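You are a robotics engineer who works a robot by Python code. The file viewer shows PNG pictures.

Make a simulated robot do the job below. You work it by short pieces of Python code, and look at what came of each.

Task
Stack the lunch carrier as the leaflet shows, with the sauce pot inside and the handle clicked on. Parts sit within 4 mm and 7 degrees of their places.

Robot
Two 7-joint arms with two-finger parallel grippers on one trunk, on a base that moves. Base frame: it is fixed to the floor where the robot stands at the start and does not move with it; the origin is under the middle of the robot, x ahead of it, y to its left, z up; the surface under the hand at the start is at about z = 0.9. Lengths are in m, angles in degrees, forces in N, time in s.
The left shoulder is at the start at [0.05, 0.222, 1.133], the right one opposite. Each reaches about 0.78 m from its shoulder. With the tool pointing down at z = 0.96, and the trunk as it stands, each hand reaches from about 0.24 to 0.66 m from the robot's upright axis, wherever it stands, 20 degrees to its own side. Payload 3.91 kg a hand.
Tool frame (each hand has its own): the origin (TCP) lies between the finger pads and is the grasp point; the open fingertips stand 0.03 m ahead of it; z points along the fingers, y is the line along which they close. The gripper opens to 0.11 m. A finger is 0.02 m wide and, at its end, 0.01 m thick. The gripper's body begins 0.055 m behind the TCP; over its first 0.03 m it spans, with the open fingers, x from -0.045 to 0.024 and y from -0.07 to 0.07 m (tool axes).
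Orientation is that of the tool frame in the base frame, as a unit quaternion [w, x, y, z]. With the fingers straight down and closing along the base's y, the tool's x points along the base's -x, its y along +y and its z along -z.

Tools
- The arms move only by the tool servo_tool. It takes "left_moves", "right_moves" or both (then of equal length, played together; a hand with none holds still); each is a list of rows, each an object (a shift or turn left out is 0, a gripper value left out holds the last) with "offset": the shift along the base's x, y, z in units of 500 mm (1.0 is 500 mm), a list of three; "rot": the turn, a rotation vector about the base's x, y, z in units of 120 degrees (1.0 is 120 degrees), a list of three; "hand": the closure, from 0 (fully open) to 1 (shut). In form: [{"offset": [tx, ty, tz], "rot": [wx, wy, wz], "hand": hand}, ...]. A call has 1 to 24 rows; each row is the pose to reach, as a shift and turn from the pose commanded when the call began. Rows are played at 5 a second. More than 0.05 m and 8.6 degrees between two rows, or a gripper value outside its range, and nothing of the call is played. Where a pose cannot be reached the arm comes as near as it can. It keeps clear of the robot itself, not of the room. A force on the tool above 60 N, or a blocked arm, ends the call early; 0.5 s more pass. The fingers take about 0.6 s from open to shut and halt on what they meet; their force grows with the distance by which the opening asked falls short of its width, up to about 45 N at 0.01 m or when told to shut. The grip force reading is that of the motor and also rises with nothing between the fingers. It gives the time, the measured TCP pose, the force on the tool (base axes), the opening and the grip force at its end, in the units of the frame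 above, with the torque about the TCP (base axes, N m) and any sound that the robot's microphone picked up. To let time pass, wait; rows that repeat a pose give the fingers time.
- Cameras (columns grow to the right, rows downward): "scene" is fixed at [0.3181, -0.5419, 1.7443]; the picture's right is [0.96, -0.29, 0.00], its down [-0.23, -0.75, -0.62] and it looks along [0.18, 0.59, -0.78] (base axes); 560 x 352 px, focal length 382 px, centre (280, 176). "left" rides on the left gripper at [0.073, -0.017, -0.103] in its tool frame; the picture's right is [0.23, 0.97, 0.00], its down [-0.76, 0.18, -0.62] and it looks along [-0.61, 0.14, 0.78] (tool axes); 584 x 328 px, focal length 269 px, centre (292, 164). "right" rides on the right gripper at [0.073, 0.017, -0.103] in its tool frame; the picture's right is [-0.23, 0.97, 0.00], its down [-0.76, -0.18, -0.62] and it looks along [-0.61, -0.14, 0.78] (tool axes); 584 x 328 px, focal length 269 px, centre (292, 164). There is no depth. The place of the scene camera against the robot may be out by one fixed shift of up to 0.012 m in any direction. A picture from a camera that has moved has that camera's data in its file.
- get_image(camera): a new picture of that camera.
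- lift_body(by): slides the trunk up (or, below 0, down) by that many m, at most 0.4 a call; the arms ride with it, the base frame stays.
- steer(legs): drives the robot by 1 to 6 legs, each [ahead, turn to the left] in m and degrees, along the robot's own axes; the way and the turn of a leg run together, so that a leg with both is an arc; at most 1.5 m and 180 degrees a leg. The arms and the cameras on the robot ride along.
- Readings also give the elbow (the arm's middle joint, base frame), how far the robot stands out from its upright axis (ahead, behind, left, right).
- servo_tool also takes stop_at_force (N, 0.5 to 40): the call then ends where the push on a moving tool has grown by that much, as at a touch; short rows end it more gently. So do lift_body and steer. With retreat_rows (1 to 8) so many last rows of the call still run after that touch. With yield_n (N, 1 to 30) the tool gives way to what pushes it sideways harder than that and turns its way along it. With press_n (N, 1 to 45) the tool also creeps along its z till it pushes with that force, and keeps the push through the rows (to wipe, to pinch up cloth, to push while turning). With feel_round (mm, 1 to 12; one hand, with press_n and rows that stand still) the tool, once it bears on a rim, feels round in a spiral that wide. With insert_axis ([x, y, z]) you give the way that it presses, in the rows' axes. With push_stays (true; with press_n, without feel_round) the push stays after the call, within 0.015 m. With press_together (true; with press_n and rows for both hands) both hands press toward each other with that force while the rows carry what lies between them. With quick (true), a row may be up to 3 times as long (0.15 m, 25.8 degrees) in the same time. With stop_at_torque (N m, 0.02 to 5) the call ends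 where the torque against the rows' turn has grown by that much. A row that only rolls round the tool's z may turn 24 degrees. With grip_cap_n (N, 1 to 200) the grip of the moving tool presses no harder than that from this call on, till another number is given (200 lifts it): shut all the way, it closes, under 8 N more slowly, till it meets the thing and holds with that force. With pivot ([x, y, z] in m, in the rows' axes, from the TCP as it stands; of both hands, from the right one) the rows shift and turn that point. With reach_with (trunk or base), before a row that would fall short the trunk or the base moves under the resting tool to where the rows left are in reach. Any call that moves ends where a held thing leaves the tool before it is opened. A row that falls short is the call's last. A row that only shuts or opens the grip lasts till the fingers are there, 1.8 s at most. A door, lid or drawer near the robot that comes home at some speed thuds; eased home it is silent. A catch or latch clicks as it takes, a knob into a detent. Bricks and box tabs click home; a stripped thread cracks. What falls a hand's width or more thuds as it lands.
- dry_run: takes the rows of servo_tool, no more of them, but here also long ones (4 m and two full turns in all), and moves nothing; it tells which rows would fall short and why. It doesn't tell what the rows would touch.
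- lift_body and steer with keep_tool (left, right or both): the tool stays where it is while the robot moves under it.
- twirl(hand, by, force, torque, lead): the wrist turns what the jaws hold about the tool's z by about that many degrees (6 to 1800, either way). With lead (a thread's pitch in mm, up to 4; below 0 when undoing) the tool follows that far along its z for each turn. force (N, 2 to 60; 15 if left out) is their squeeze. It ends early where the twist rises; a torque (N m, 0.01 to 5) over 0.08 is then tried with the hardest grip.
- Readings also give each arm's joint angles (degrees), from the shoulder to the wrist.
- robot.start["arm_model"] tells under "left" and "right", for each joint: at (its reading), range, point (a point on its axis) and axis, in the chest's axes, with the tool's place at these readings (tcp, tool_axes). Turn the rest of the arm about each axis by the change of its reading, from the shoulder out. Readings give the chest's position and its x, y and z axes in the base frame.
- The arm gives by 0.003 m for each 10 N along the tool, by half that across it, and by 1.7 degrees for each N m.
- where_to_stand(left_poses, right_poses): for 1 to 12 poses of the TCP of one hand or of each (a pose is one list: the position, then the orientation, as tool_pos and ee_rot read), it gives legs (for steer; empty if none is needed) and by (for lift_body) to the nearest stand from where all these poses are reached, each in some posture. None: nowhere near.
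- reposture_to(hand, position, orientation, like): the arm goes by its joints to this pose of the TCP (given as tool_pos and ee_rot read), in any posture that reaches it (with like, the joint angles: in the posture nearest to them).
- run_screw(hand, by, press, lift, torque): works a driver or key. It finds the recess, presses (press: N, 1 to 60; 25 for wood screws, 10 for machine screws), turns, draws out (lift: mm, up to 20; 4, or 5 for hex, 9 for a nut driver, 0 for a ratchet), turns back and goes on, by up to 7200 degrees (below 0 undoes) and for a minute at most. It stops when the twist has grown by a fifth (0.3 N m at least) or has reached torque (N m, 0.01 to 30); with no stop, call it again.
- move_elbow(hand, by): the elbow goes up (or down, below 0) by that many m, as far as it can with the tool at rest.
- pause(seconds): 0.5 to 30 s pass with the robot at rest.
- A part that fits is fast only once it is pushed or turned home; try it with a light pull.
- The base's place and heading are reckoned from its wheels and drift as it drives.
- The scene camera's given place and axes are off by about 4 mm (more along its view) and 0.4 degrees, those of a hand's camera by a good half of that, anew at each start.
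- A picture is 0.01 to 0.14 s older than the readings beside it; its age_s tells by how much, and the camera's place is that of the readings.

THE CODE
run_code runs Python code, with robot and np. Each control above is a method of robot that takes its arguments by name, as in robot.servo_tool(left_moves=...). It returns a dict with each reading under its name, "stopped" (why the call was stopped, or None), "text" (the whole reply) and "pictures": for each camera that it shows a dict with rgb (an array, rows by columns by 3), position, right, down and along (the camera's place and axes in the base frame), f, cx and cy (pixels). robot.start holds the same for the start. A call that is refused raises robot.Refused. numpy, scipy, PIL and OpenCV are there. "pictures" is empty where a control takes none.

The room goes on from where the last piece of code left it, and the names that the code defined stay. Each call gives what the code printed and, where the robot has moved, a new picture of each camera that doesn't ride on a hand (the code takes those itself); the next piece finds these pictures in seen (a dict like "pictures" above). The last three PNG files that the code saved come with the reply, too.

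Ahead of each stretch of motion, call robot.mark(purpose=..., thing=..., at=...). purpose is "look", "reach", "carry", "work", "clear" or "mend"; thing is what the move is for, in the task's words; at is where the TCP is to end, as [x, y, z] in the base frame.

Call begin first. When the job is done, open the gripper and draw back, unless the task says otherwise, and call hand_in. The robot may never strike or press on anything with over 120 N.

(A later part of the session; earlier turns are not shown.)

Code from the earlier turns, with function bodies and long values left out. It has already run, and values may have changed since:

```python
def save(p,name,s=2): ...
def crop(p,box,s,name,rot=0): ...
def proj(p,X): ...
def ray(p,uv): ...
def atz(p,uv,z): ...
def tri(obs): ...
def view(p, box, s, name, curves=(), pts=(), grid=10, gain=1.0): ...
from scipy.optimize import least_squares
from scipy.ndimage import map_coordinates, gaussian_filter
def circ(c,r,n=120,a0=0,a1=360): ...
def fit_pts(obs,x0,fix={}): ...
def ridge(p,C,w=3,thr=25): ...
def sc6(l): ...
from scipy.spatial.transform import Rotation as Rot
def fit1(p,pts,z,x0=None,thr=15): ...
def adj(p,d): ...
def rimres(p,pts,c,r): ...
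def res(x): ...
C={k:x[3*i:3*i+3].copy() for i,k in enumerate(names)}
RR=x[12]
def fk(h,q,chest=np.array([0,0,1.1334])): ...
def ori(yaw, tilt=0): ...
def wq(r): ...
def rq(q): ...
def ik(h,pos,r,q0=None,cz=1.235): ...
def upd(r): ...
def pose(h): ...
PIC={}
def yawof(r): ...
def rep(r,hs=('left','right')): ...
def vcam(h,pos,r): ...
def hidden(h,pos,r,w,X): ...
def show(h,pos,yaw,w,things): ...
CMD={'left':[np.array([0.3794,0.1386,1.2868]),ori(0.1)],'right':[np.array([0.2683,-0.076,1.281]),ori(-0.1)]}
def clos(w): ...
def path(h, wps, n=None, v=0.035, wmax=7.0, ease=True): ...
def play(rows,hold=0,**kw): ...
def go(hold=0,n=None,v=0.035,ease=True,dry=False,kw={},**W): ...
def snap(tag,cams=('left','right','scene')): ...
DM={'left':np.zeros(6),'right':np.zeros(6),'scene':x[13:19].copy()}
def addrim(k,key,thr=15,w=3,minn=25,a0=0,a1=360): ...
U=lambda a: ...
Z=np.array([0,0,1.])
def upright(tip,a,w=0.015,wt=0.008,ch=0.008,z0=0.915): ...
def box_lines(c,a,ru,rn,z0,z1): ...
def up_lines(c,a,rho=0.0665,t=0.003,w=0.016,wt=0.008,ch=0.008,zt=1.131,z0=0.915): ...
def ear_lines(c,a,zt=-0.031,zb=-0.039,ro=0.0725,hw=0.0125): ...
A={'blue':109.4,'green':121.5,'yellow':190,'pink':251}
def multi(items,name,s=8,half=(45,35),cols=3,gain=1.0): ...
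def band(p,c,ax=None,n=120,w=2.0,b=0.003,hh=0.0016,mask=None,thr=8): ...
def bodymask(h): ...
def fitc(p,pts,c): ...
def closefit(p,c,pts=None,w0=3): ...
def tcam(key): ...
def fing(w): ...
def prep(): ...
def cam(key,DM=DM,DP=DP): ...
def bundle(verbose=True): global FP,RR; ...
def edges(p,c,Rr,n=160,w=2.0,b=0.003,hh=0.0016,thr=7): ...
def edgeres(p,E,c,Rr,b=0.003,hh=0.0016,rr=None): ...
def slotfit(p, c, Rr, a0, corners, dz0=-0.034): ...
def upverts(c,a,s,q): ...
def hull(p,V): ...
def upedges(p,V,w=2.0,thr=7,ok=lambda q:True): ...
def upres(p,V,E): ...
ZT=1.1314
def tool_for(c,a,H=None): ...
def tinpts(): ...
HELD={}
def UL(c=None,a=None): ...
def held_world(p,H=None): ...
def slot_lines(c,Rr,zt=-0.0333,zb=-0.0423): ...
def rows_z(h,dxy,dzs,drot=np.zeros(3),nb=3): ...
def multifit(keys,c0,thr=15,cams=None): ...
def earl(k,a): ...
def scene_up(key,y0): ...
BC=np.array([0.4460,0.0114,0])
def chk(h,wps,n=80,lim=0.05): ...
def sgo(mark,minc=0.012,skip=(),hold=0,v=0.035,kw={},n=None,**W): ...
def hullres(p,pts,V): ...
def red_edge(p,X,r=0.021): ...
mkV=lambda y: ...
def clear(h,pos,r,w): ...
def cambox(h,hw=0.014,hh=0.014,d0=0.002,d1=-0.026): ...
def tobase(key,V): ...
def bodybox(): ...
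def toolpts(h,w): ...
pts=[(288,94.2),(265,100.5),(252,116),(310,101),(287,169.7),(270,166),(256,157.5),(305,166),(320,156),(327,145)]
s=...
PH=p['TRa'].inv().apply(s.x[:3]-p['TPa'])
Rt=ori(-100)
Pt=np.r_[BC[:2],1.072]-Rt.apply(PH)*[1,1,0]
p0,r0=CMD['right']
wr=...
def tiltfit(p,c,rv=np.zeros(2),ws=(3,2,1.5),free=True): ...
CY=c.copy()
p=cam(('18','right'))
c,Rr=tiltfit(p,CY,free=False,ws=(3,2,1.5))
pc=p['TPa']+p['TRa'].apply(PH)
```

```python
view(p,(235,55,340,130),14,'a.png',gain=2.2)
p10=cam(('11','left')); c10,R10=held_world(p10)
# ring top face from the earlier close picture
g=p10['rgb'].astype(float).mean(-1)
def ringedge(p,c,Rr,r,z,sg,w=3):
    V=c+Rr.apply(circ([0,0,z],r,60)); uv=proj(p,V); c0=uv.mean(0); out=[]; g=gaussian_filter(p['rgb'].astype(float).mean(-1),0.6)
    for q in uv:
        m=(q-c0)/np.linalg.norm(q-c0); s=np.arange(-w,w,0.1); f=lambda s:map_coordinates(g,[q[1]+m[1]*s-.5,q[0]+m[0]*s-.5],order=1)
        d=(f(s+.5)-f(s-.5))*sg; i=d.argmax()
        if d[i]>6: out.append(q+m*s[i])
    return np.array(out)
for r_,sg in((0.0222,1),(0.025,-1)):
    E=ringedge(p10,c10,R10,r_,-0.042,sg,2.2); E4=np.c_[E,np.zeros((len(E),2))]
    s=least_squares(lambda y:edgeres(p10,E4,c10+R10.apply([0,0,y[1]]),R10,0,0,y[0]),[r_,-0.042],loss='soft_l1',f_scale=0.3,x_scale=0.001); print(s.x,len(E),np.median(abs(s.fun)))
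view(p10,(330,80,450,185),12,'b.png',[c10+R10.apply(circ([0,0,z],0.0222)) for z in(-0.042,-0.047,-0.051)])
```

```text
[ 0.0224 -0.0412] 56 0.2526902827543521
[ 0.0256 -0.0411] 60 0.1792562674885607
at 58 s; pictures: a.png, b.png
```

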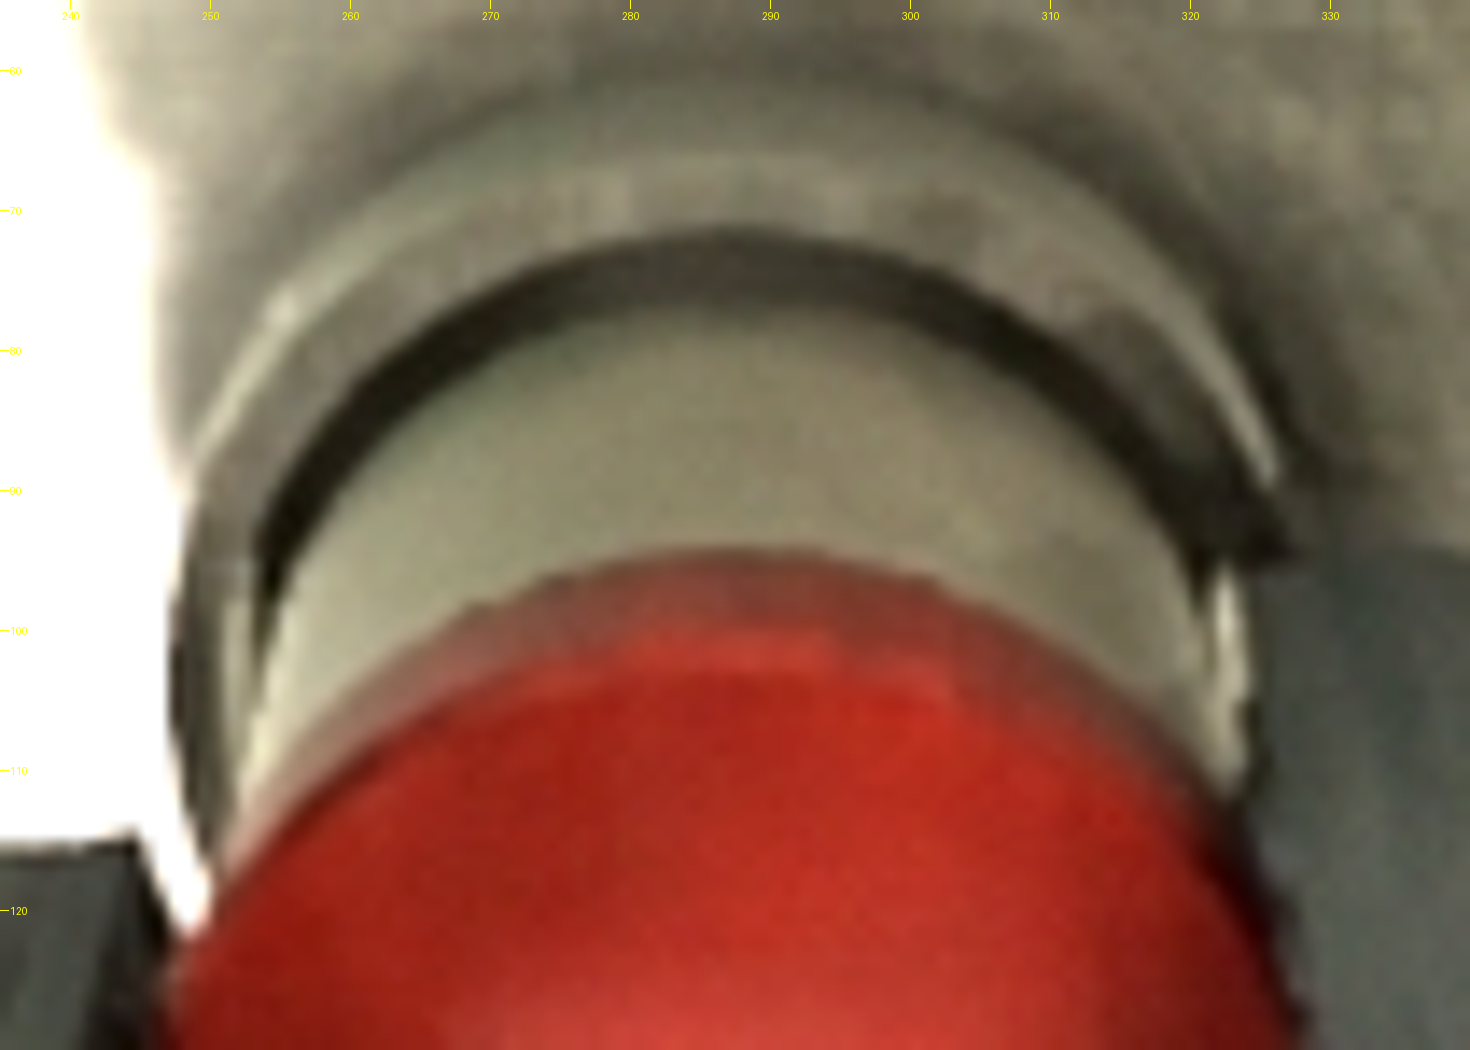

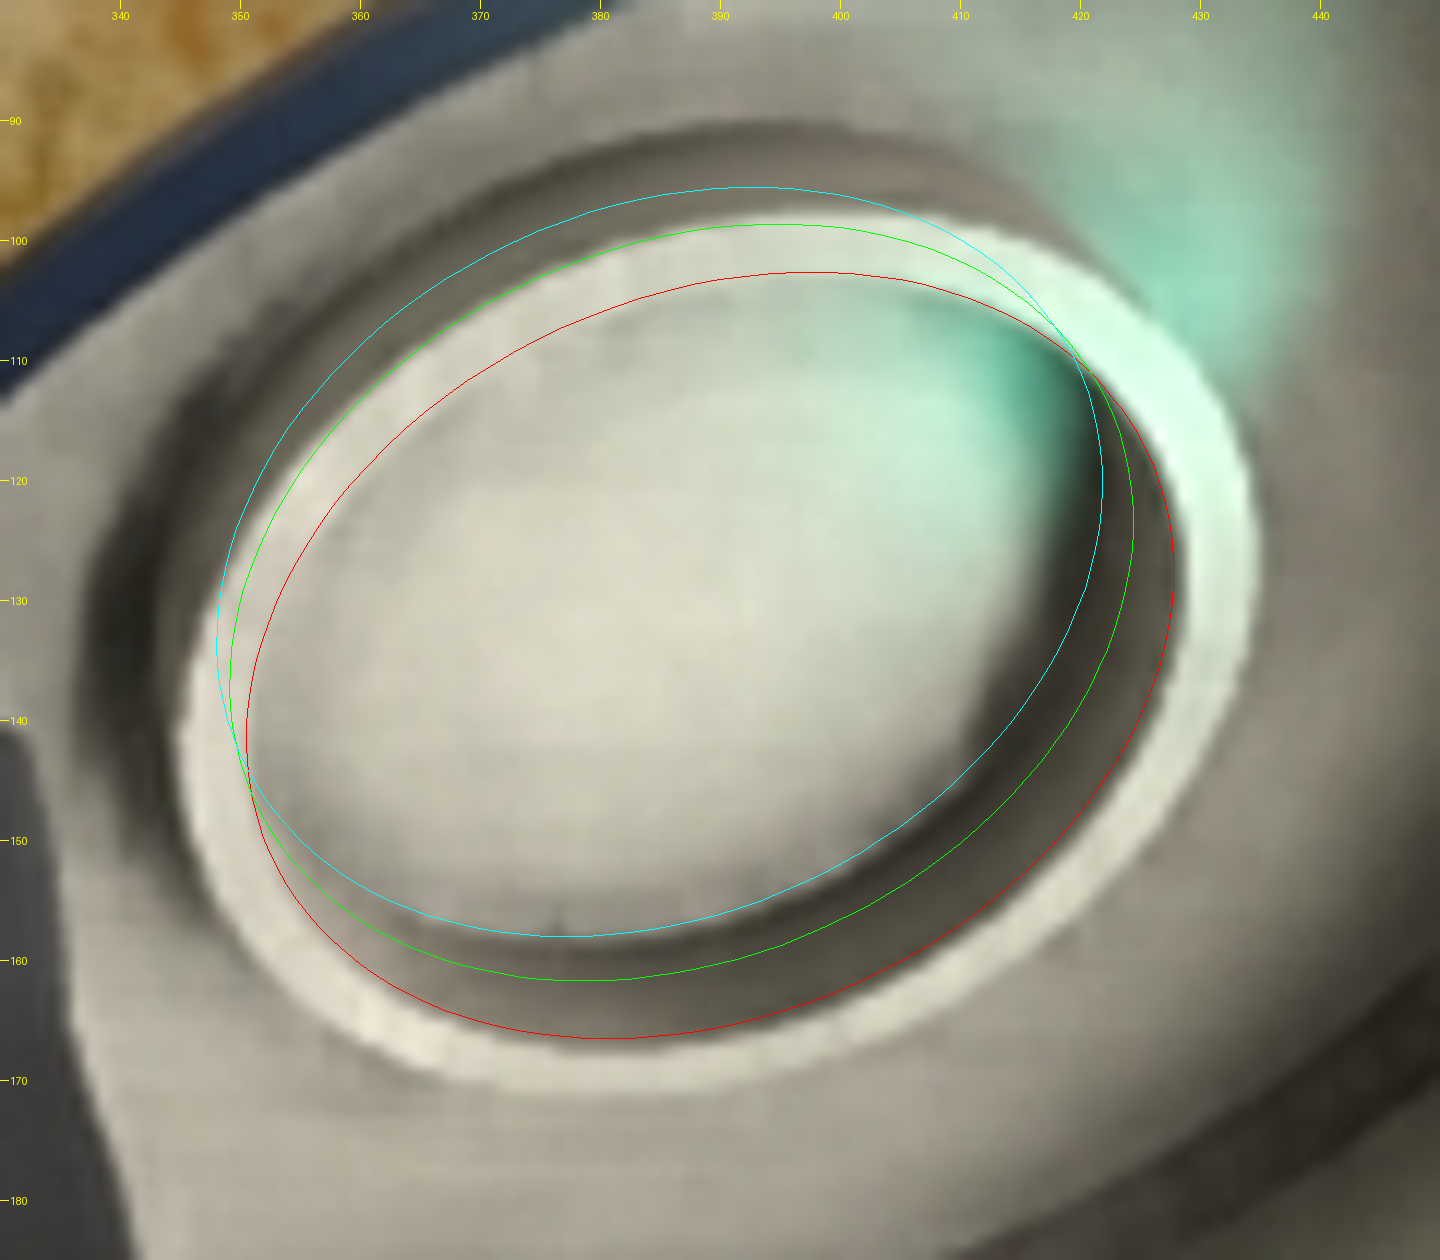

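```python
d=U(80)*0.0013+np.array([0.0003,0,0])
r=play({'right':rows_z('right',d[:2],[0,0,0.001,0.002,0.0035,0.005,0.0065,0.008,0.0095,0.011,0.012,0.013,0.014,0.015],nb=2)},stop_at_force=3)
snap('19',['right']); p=cam(('19','right'))
c,Rr=tiltfit(p,CY,free=False,ws=(3,2,1.5))
pc=p['TPa']+p['TRa'].apply(PH); print('pot',pc,'diff',(c-pc))
view(p,(225,55,350,180),10,'a.png',gain=2)
```

```text
t 60.7 stopped: stopped in row 10 (right hand): the force on the tool changed by as much as was asked; the commanded pose now lies on the row's line, as far along as the tool got
right [0.4465 0.0103 1.0553] [-99.98  -0.24  -0.1 ] F [0.4, -0.8, 1.0] T [-0.01, 0.01, 0.02] w 0.0424 g 16.3 q [105.2, 9.0, -107.4, 84.6, -73.5, 77.1, -8.5] el [0.3375, -0.2499, 1.3041]
  | right joints allow a turn about the tool's z of: [200.0, -160.0]
  | chest position: [-0.0002, -0.0002, 1.2317]
  | stopped in row 10 (right hand): the force on the tool changed by as much as was asked; the commanded pose now lies on the row's line, as far along as the tool got
  cmd-meas right [0. 0. 0.] [0. 0. 0.]
n 90 mad 0.24 c [0.4454 0.0087 1.0575] tilt [ 0. -0.]
pot [0.4464 0.0097 1.0431] diff [-0.0009 -0.001   0.0144]
at 61 s; pictures: scene, a.png
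```

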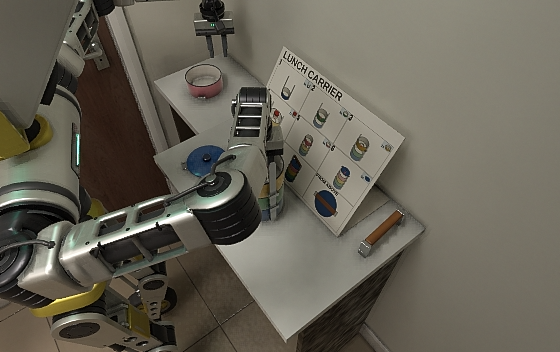

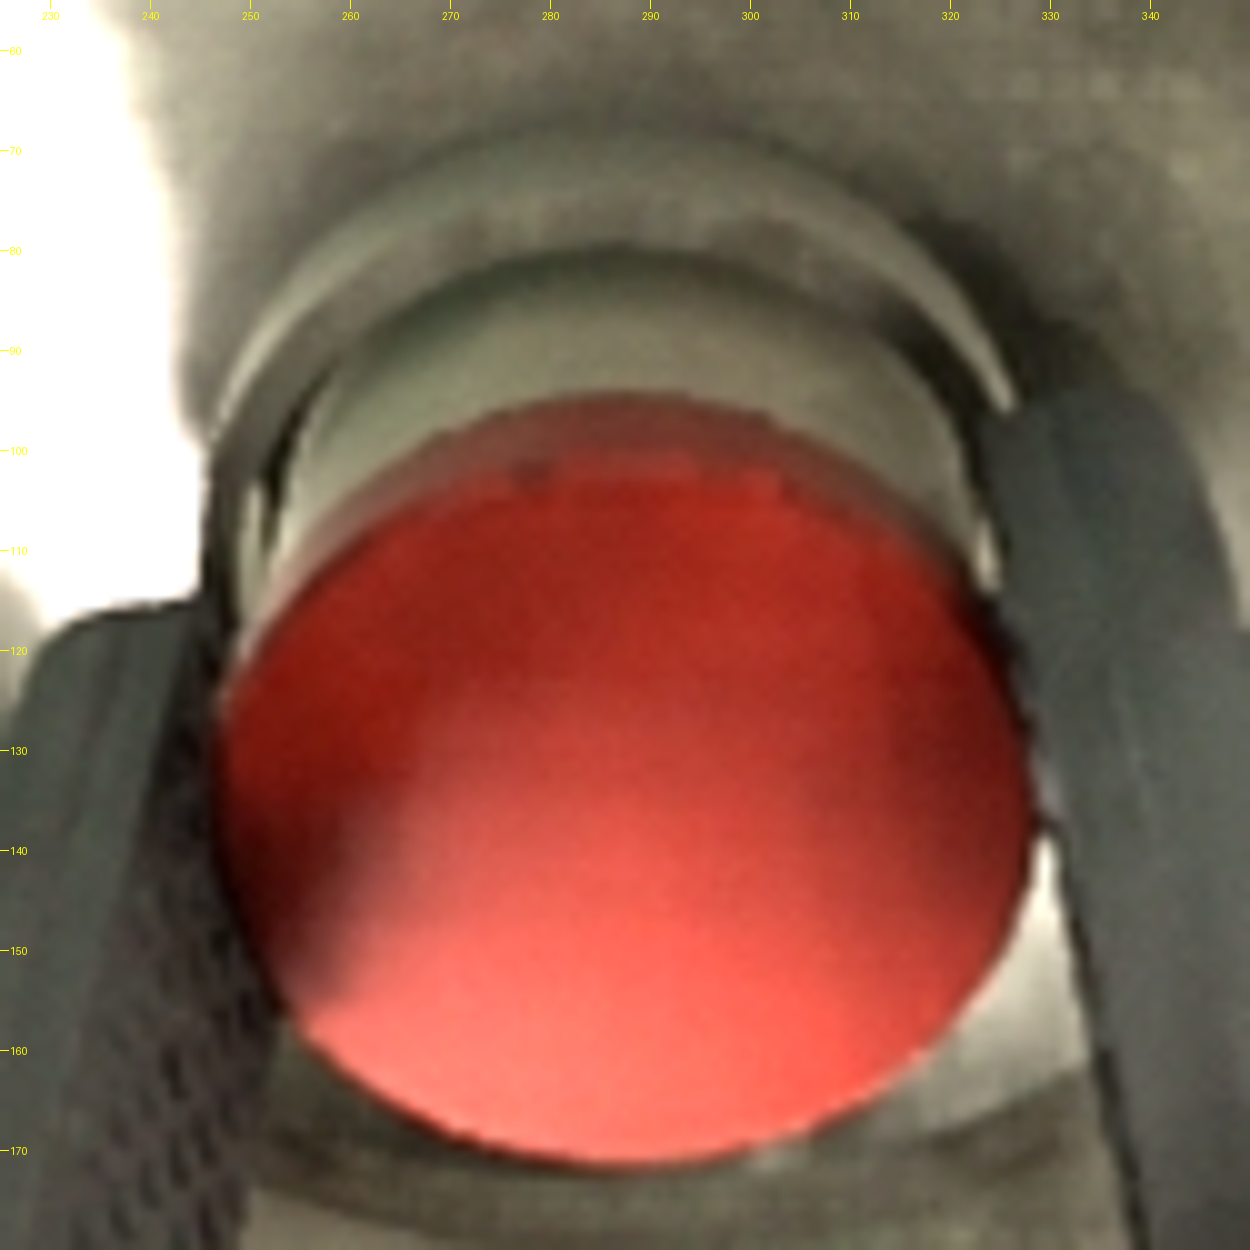

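```python
HELD.clear(); BC=np.array([0.4454,0.0093,0]); A['blue']=104.6
p0,r0=CMD['right']
robot.mark(purpose='clear',thing='sauce pot',at=[0.50,-0.27,1.16])
go(right=[(p0,r0,clos(0.054))],n=2)
wr=[(p0+Z*0.06,r0,None),(p0+[0.002,-0.004,0.125],r0,None),((0.46,-0.06,1.20),ori(-88),None),((0.49,-0.19,1.185),ori(-60),clos(0.048)),((0.51,-0.27,1.16),ori(-40),None)]
if sgo(('clear','sauce pot'),minc=0.009,right=wr,v=0.04):
    snap('20',['right','scene']); save(PIC['20','right'],'r.png')
    view(cam(('20','scene')),(220,115,305,225),10,'c.png',UL()+[circ(BC+Z*1.057,RR),circ(BC+Z*1.043,0.0213)],gain=1.3)
```

```text
t 61.5 stopped: None
right [0.4465 0.0103 1.0553] [-100.07   -0.24   -0.1 ] F [0.0, -0.5, 0.3] T [-0.02, 0.0, 0.0] w 0.0537 g 0.1 q [105.2, 9.0, -107.4, 84.6, -73.5, 77.1, -8.5] el [0.3375, -0.2499, 1.3041]
  | right joints allow a turn about the tool's z of: [200.0, -160.0]
  | chest position: [-0.0002, -0.0002, 1.2317]
  cmd-meas right [0. 0. 0.] [-0.    0.    0.09]
right {'body-up': (0.013, 0), 'fing-up': (0.038, 31), 'cam-up': (0.038, 0), 'fing-tin': (0.008, 0)}
15 every row is in reach
NOT RUN
at 62 s; pictures: scene
```

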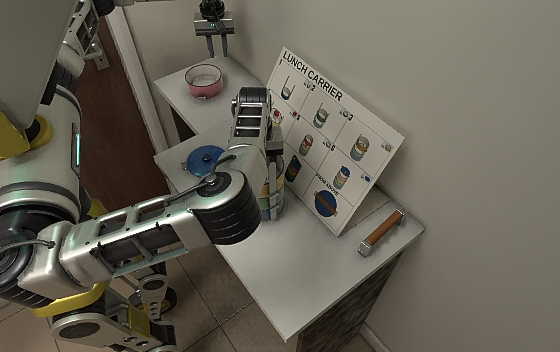

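```python
if sgo(('clear','sauce pot'),minc=0.007,right=wr,v=0.04):
    snap('20',['right','scene']); save(PIC['20','right'],'r.png')
    view(cam(('20','scene')),(220,115,305,225),10,'c.png',UL()+[circ(BC+Z*1.057,RR),circ(BC+Z*1.043,0.0213)],gain=1.3)
```

```text
right {'body-up': (0.013, 0), 'fing-up': (0.038, 31), 'cam-up': (0.038, 0), 'fing-tin': (0.008, 0)}
15 every row is in reach
t 65.0 stopped: None
right [ 0.51   -0.2715  1.1582] [-40.13   0.14   0.29] F [0.0, 0.3, -0.3] T [0.0, -0.01, 0.02] w 0.0488 g 0.0 q [109.2, 44.4, -98.3, 78.9, -77.2, 97.6, -105.5] el [0.2639, -0.4172, 1.305]
  | right joints allow a turn about the tool's z of: [280.0, -60.0]
  | chest position: [0.0, -0.0003, 1.2334]
  cmd-meas right [0.  1.5 1.8] [-0.29 -0.14  0.13]
at 65 s; pictures: scene, r.png, c.png
```

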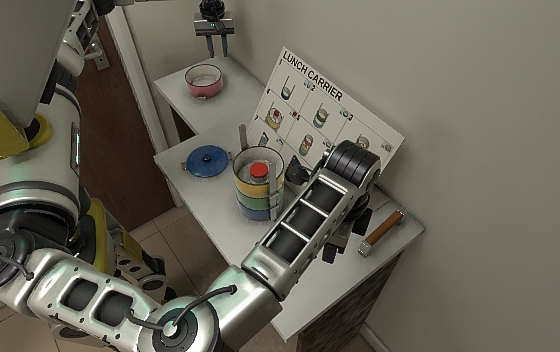

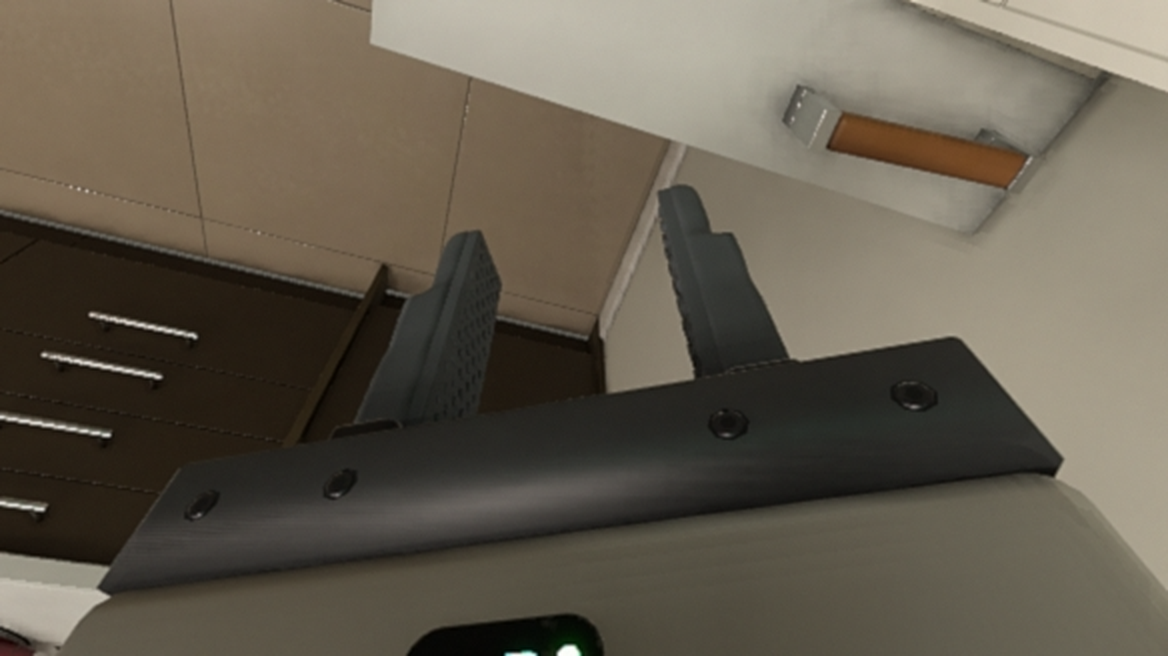

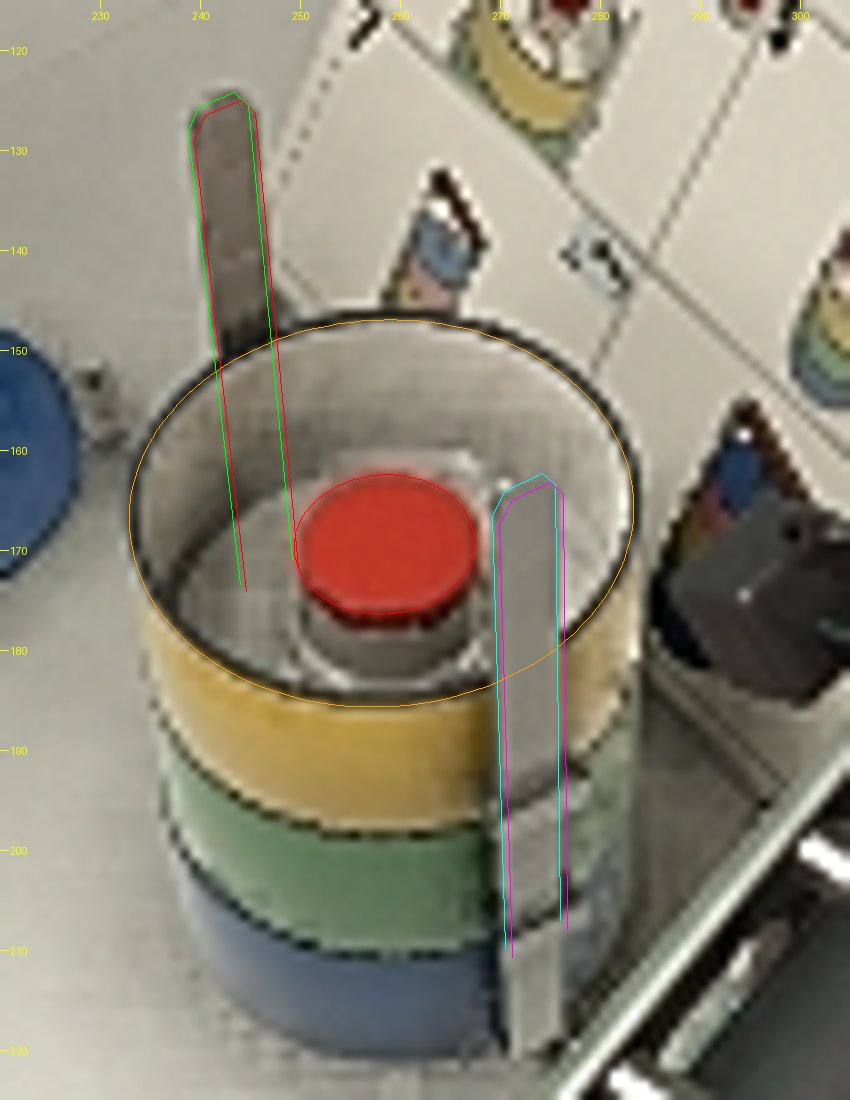

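```python
p=cam(('14','left')); c,Rr=tiltfit(p,C['pink'],free=False,ws=(2.5,2,1.5)); print(c-C['pink'])
phi=348; G=c+U(phi)*0.0585-DM['armL'][:3]; G[2]=0.9465
if sgo(('reach','pink tin'),left=[(G+Z*0.055,ori(phi-270),None),(G,ori(phi-270),None)],v=0.025):
    snap('21',['left']); p=cam(('21','left')); c,Rr=tiltfit(p,c,free=False,ws=(3,2,1.5)); ch=p['TRa'].inv().apply(c-p['TPa']); print(ch)
    view(p,(280,0,584,245),4,'b.png',[c+Rr.apply(circ([0,0,0.0008],r)) for r in(RR-0.0015,RR+0.0015)])
```

```text
n 225 mad 0.28 c [0.3931 0.5248 0.9534] tilt [-0.  0.]
[-0.0016 -0.0008  0.0001]
left {'body-wall': (0.03, 38)}
6 every row is in reach
t 66.6 stopped: None
left [0.4499 0.5122 0.9481] [78.23  0.06  0.25] F [0.6, -0.3, 0.3] T [0.0, 0.0, 0.03] w 0.0297 g 0.0 q [96.0, 67.4, -118.9, 69.7, -79.4, 68.9, -101.9] el [0.1826, 0.489, 1.2381]
  | left joints allow a turn about the tool's z of: [70.0, -270.0]
  | chest position: [0.0, -0.0004, 1.2334]
  cmd-meas left [ 1.4  0.5 -1.6] [-0.25 -0.06 -0.23]
n 147 mad 0.16 c [0.3936 0.5243 0.9544] tilt [0. 0.]
[-0.0007  0.0572 -0.0066]
at 67 s; pictures: scene, b.png
```

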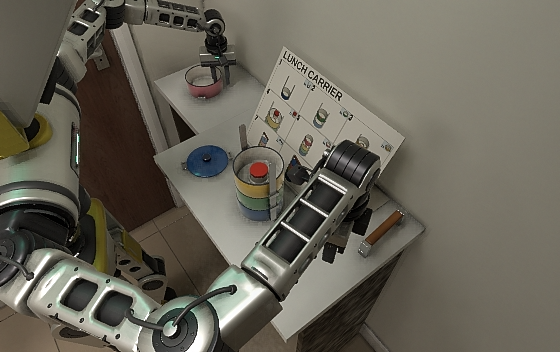

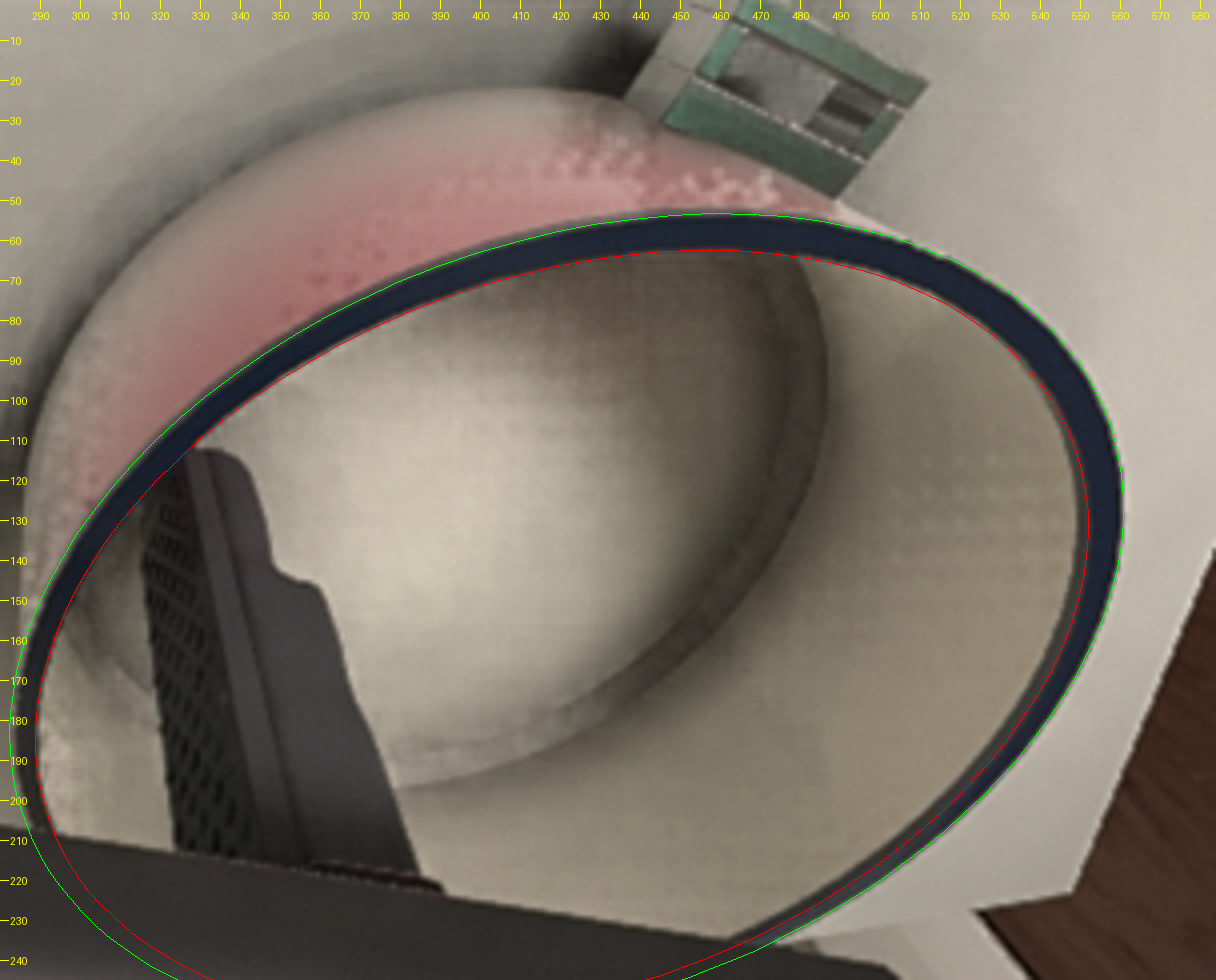

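```python
p0,r0=CMD['left']
go(left=[(p0+U(348)*0.001,r0,1.0)],n=3,hold=1,kw={'grip_cap_n':200})
snap('22',['left'])
p=cam(('22','left')); c,Rr=tiltfit(p,c,ws=(3,2,1.5)); print(p['TRa'].inv().apply(c-p['TPa']))
view(p,(435,0,525,58),16,'a.png',gain=1.4)
view(p,(280,0,584,245),4,'b.png',[c+Rr.apply(circ([0,0,0.0008],r)) for r in(RR-0.0015,RR+0.0015)])
```

```text
t 67.8 stopped: None
left [0.4512 0.5111 0.948 ] [78.23  0.06  0.25] F [0.3, 0.7, -0.3] T [-0.05, -0.07, 0.0] w 0.0026 g 44.8 q [95.9, 67.3, -118.9, 69.7, -79.4, 68.9, -101.8] el [0.1826, 0.489, 1.2381]
  | left joints allow a turn about the tool's z of: [70.0, -270.0]
  | chest position: [-0.0001, -0.0004, 1.2334]
  cmd-meas left [ 1.1  1.4 -1.5] [-0.25 -0.06 -0.23]
n 121 mad 0.1 c [0.3917 0.5236 0.9528] tilt [ 0.62 -0.07]
[-0.0008  0.0602 -0.0051]
at 68 s; pictures: scene, a.png, b.png
```

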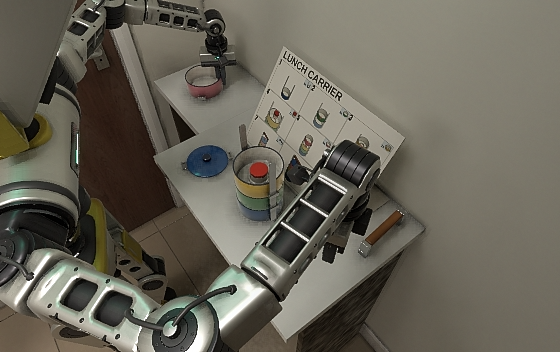

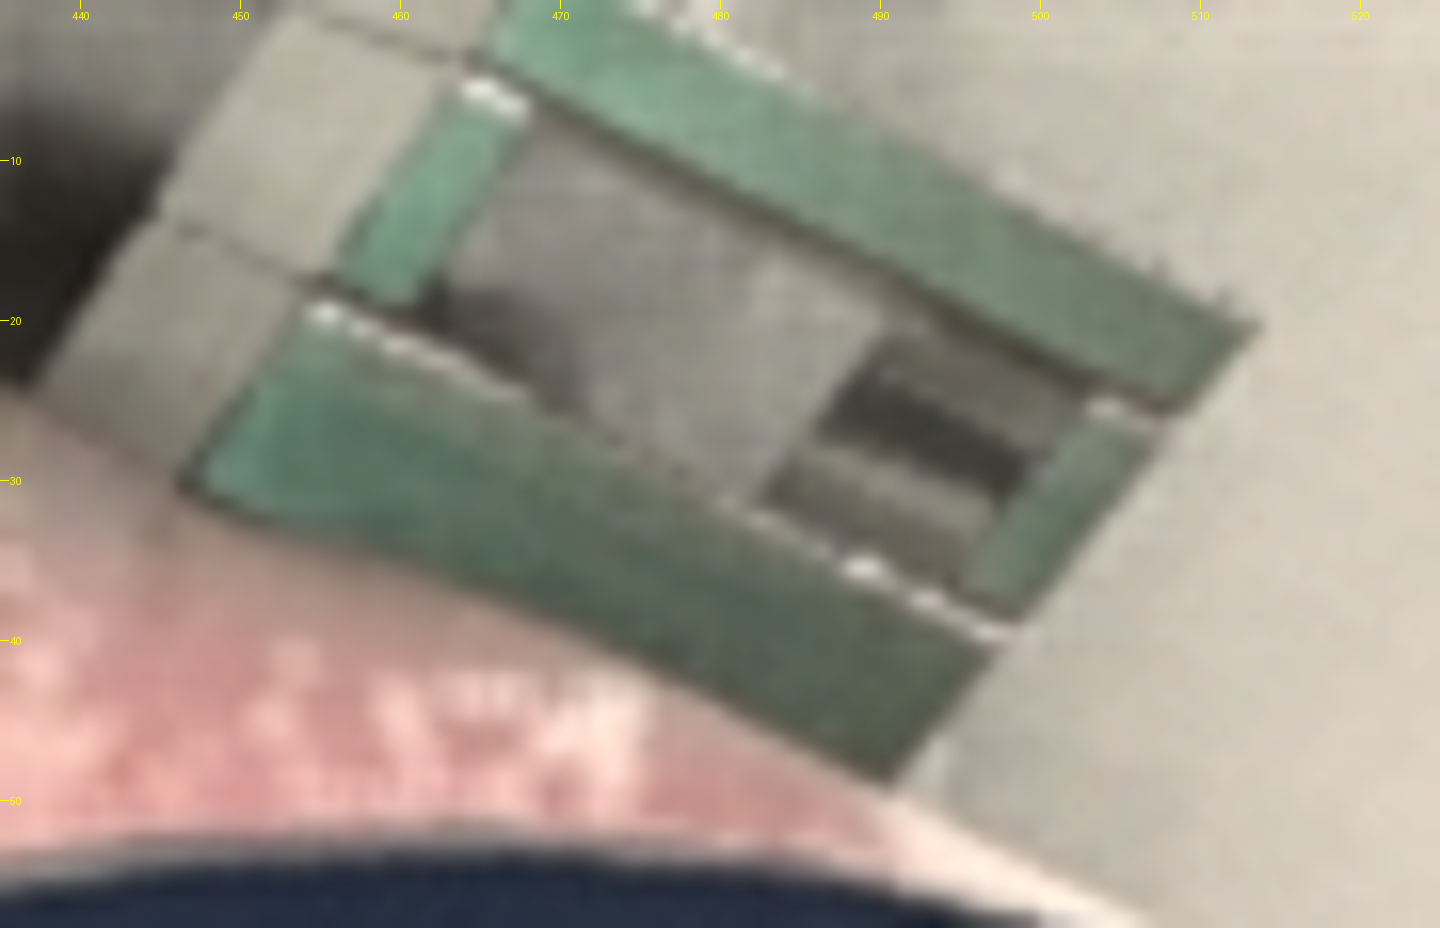

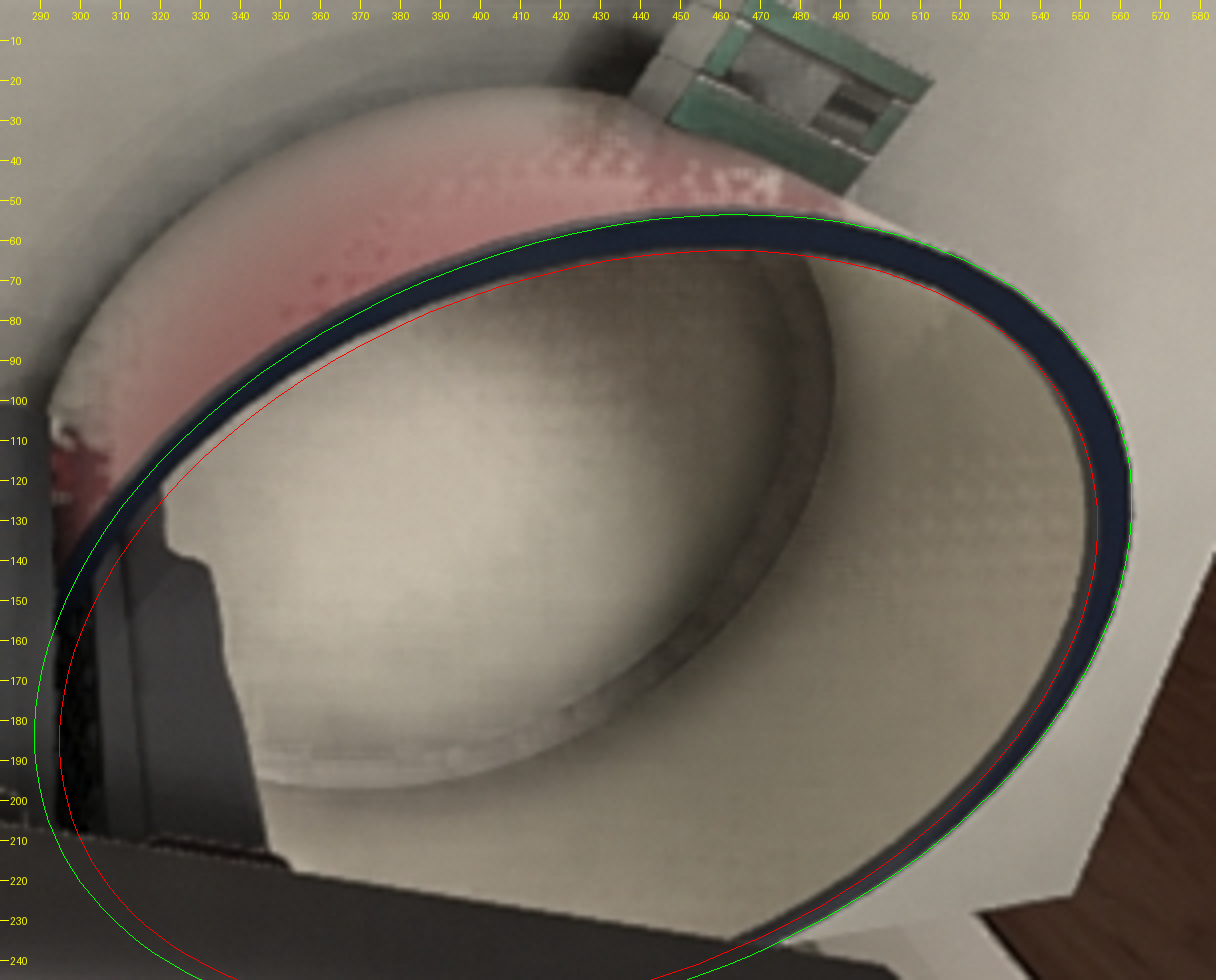

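```python
c=p['TPa']+p['TRa'].apply([-0.0006,0.0582,-0.0066]); c,Rr=tiltfit(p,c,ws=(1.5,1.2),free=False); print(p['TRa'].inv().apply(c-p['TPa']))
sx=slotfit(p,c,Rr,251,[(468.5,7),(503.3,24.5),(494.7,37.3),(460,20)],dz0=-0.0333)
HOLD={'c':p['TRa'].inv().apply(c-p['TPa']),'R':p['TRa'].inv()*Rr*Rot.from_euler('z',sx[0],degrees=True)}
HELD['left']=HOLD['c']+HOLD['R'].apply(tinpts())
Pt,Rt=tool_for(BC+Z*1.184,A['blue']+180); Pt=Pt-DM['armL'][:3]+[0,0.001,0]; print(Pt,yawof(Rt))
p0,r0=CMD['left']; yw=yawof(Rt)[0]
wl=[(p0+[0,-0.004,0.05],r0,None),((0.462,0.40,1.12),ori(88),None),((0.487,0.21,1.2),ori(103),None),(Pt+[-0.002,0.04,0.027],ori(yw-1),None),(Pt+Z*0.014,Rt,None),(Pt,Rt,None)]
if sgo(('carry','pink tin'),minc=0.007,left=wl,v=0.038,hold=1):
    snap('23',['left','scene'])
    p=cam(('23','left')); c,Rr=held_world(p); print(c,Rr.as_euler('zyx',degrees=True))
    view(p,(390,0,525,70),11,'a.png',UL()[2:]+slot_lines(c,Rr)[:2]); view(p,(390,0,525,70),11,'b.png')
    view(p,(270,0,584,245),4,'c.png',[c+Rr.apply(circ([0,0,0.0008],r)) for r in(RR-0.0015,RR+0.0015)]+[circ(BC+Z*1.057,RR)])
```

```text
n 146 mad 0.15 c [0.3937 0.5227 0.9543] tilt [0. 0.]
[-0.0004  0.058  -0.0066]
slot [250.9582  -0.0326  -0.0002] [ 0.6 -0.1  0.4 -0.1 -0.9 -0.4 -0.1  0.4  0.3 -0.2]
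[0.5003 0.0317 1.1777] [111.91   0.16   0.16]
left {'body-wall': (0.029, 0), 'held-up': (0.008, 79)}
19 every row is in reach
t 72.4 stopped: None
left [0.4994 0.0291 1.1777] [112.27   0.19   0.13] F [0.2, -0.8, -1.3] T [0.04, -0.09, -0.01] w 0.0026 g 45.1 q [116.9, 9.4, -107.0, 67.7, -61.0, 89.9, -13.6] el [0.3173, 0.2546, 1.3612]
  | left joints allow a turn about the tool's z of: [160.0, -200.0]
  | chest position: [0.0006, 0.0018, 1.23]
  cmd-meas left [ 0.9  2.6 -0. ] [ 0.03 -0.03 -0.36]
[0.4444 0.0074 1.1838] [-75.0622   0.0556  -0.0417]
at 72 s; pictures: scene, a.png, b.png, c.png
```

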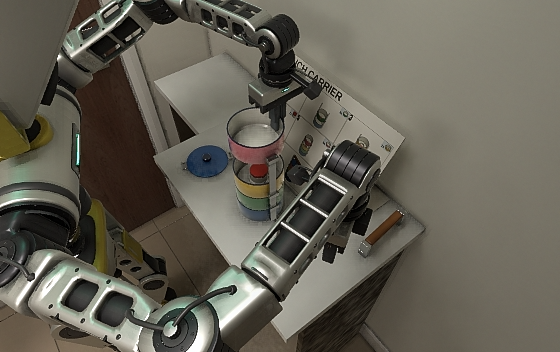

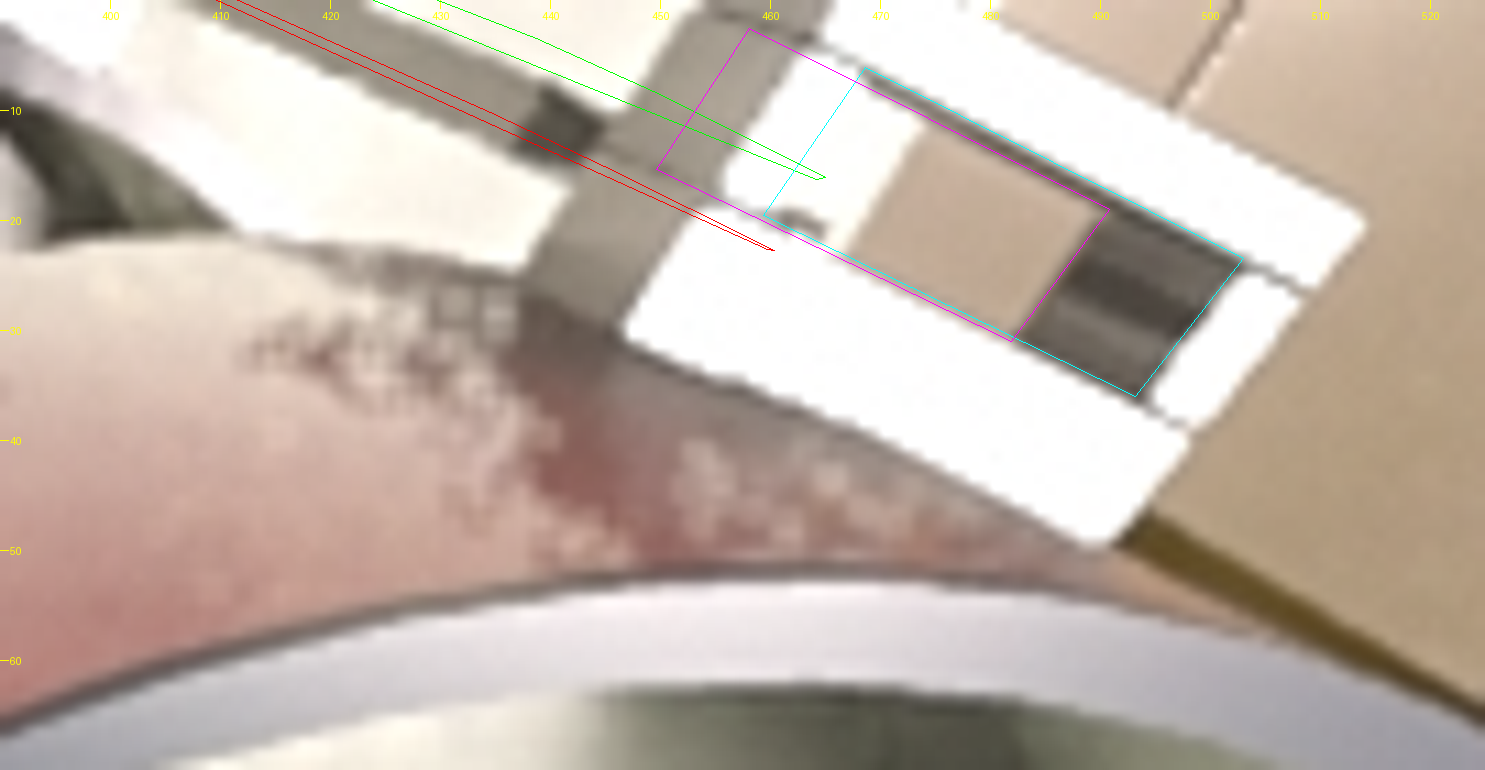

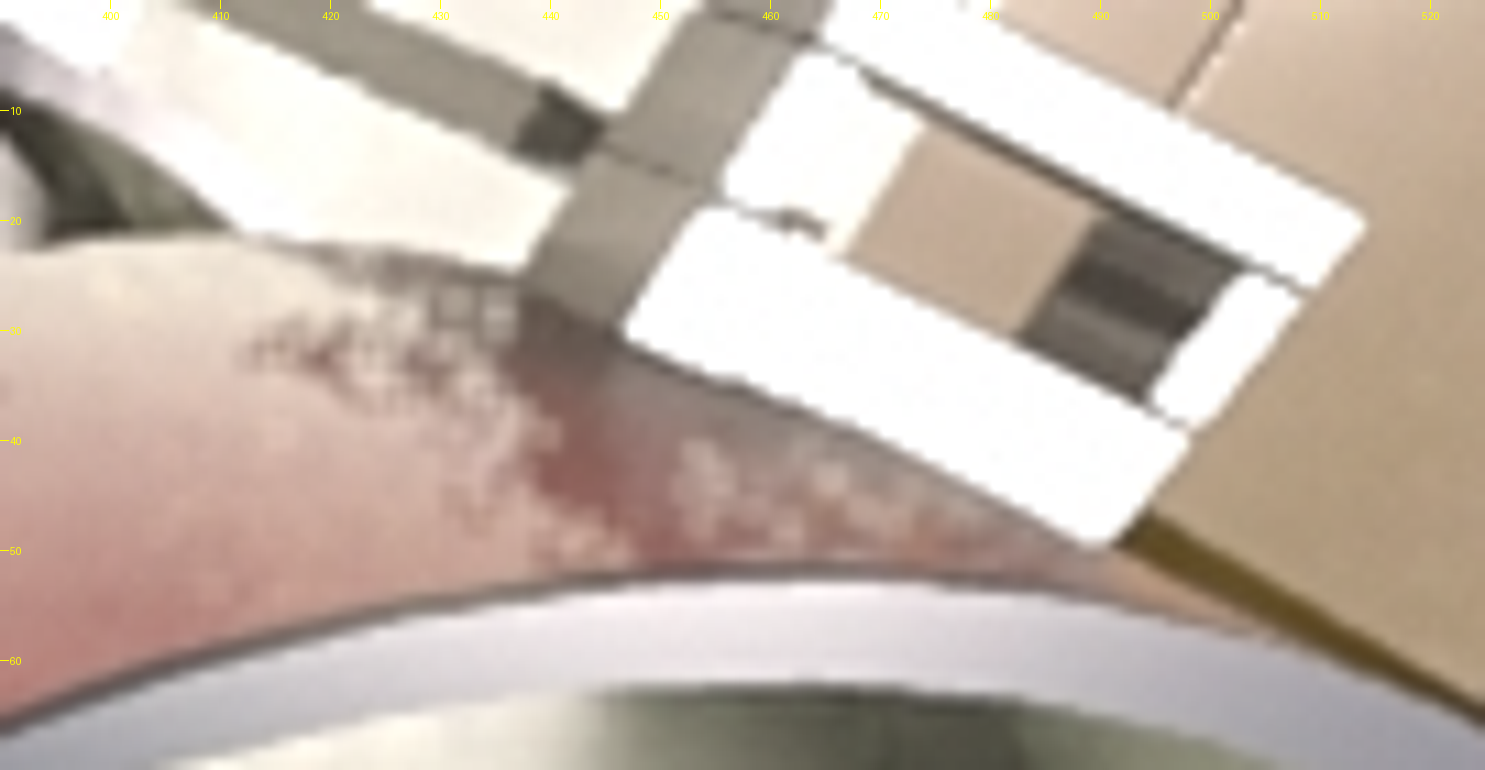

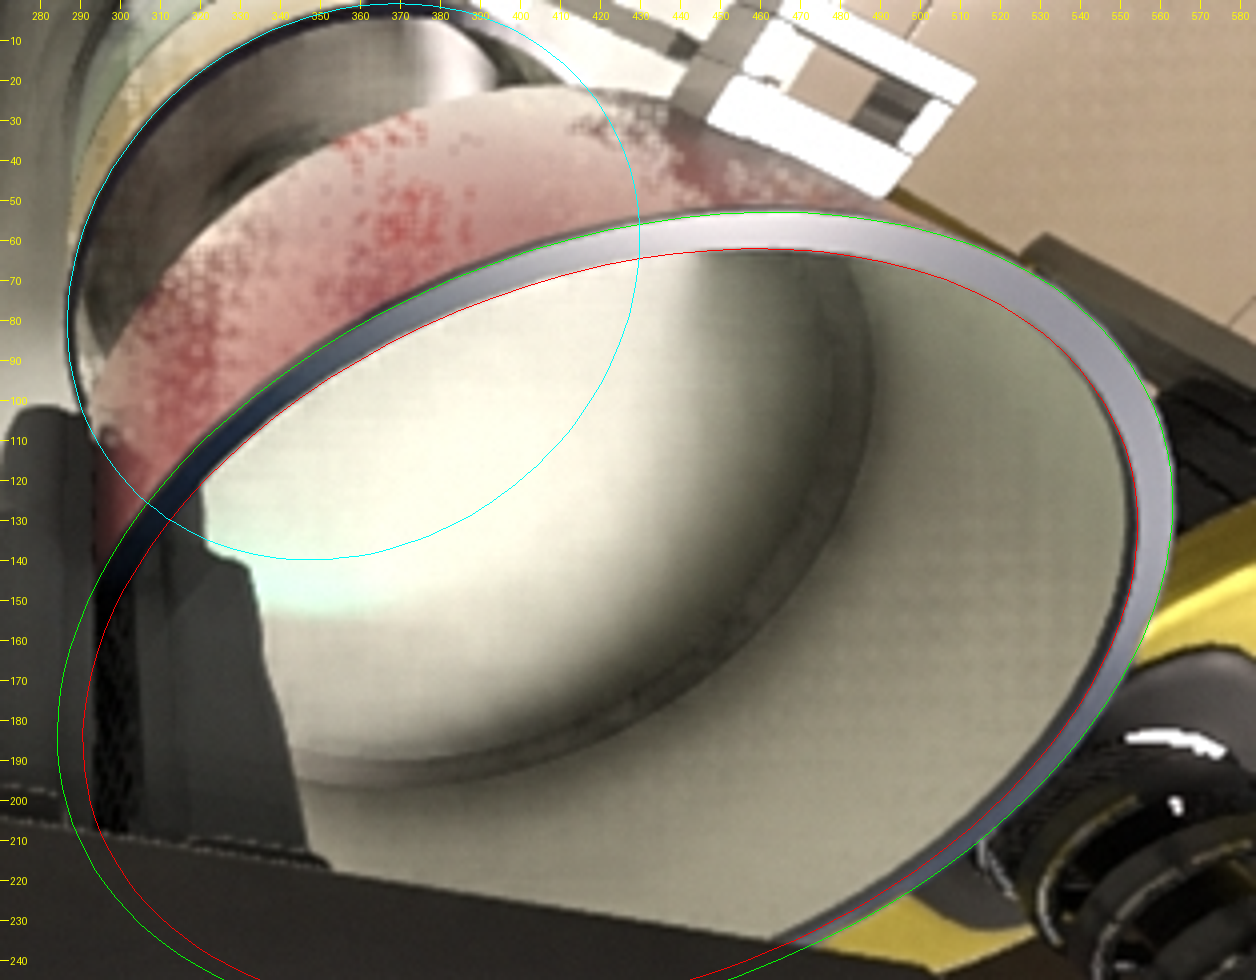

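```python
d=0.0023*U(A['blue'])+0.0008*U(A['blue']-90)
robot.mark(purpose='carry',thing='pink tin',at=[0.50,0.031,1.103])
dzs=[0.001,0.0025,0.0045,0.0065,0.0085,0.0105,0.0125,0.0145,0.017,0.021,0.028,0.038,0.048,0.058,0.065,0.069,0.0715,0.0735,0.0755,0.0775,0.0795,0.0815]
r=play({'left':rows_z('left',d[:2],dzs,drot=[0,0,-0.2])},stop_at_force=3.5)
snap('24')
p=cam(('24','left')); c,Rr=held_world(p); print(c,Rr.as_euler('zyx',degrees=True))
save(PIC['24','left'],'l.png')
view(cam(('24','scene')),(220,110,305,225),10,'c.png',UL()+[circ(c,RR)],gain=1.3)
```

```text
t 77.8 stopped: stopped in row 21 (left hand): the force on the tool changed by as much as was asked; the commanded pose now lies on the row's line, as far along as the tool got
left [0.5004 0.0342 1.1039] [112.02   0.22   0.29] F [0.0, -0.8, -2.2] T [0.03, -0.13, 0.03] w 0.0026 g 45.5 q [110.5, 11.4, -109.9, 73.6, -66.0, 81.8, -11.0] el [0.3291, 0.2624, 1.326]
  | left joints allow a turn about the tool's z of: [160.0, -200.0]
  | chest position: [0.0006, 0.0016, 1.2299]
  | stopped in row 21 (left hand): the force on the tool changed by as much as was asked; the commanded pose now lies on the row's line, as far along as the tool got
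  cmd-meas left [0. 0. 0.] [0. 0. 0.]
[0.4451 0.012  1.1101] [-75.2103   0.0708   0.0747]
at 78 s; pictures: scene, l.png, c.png
```

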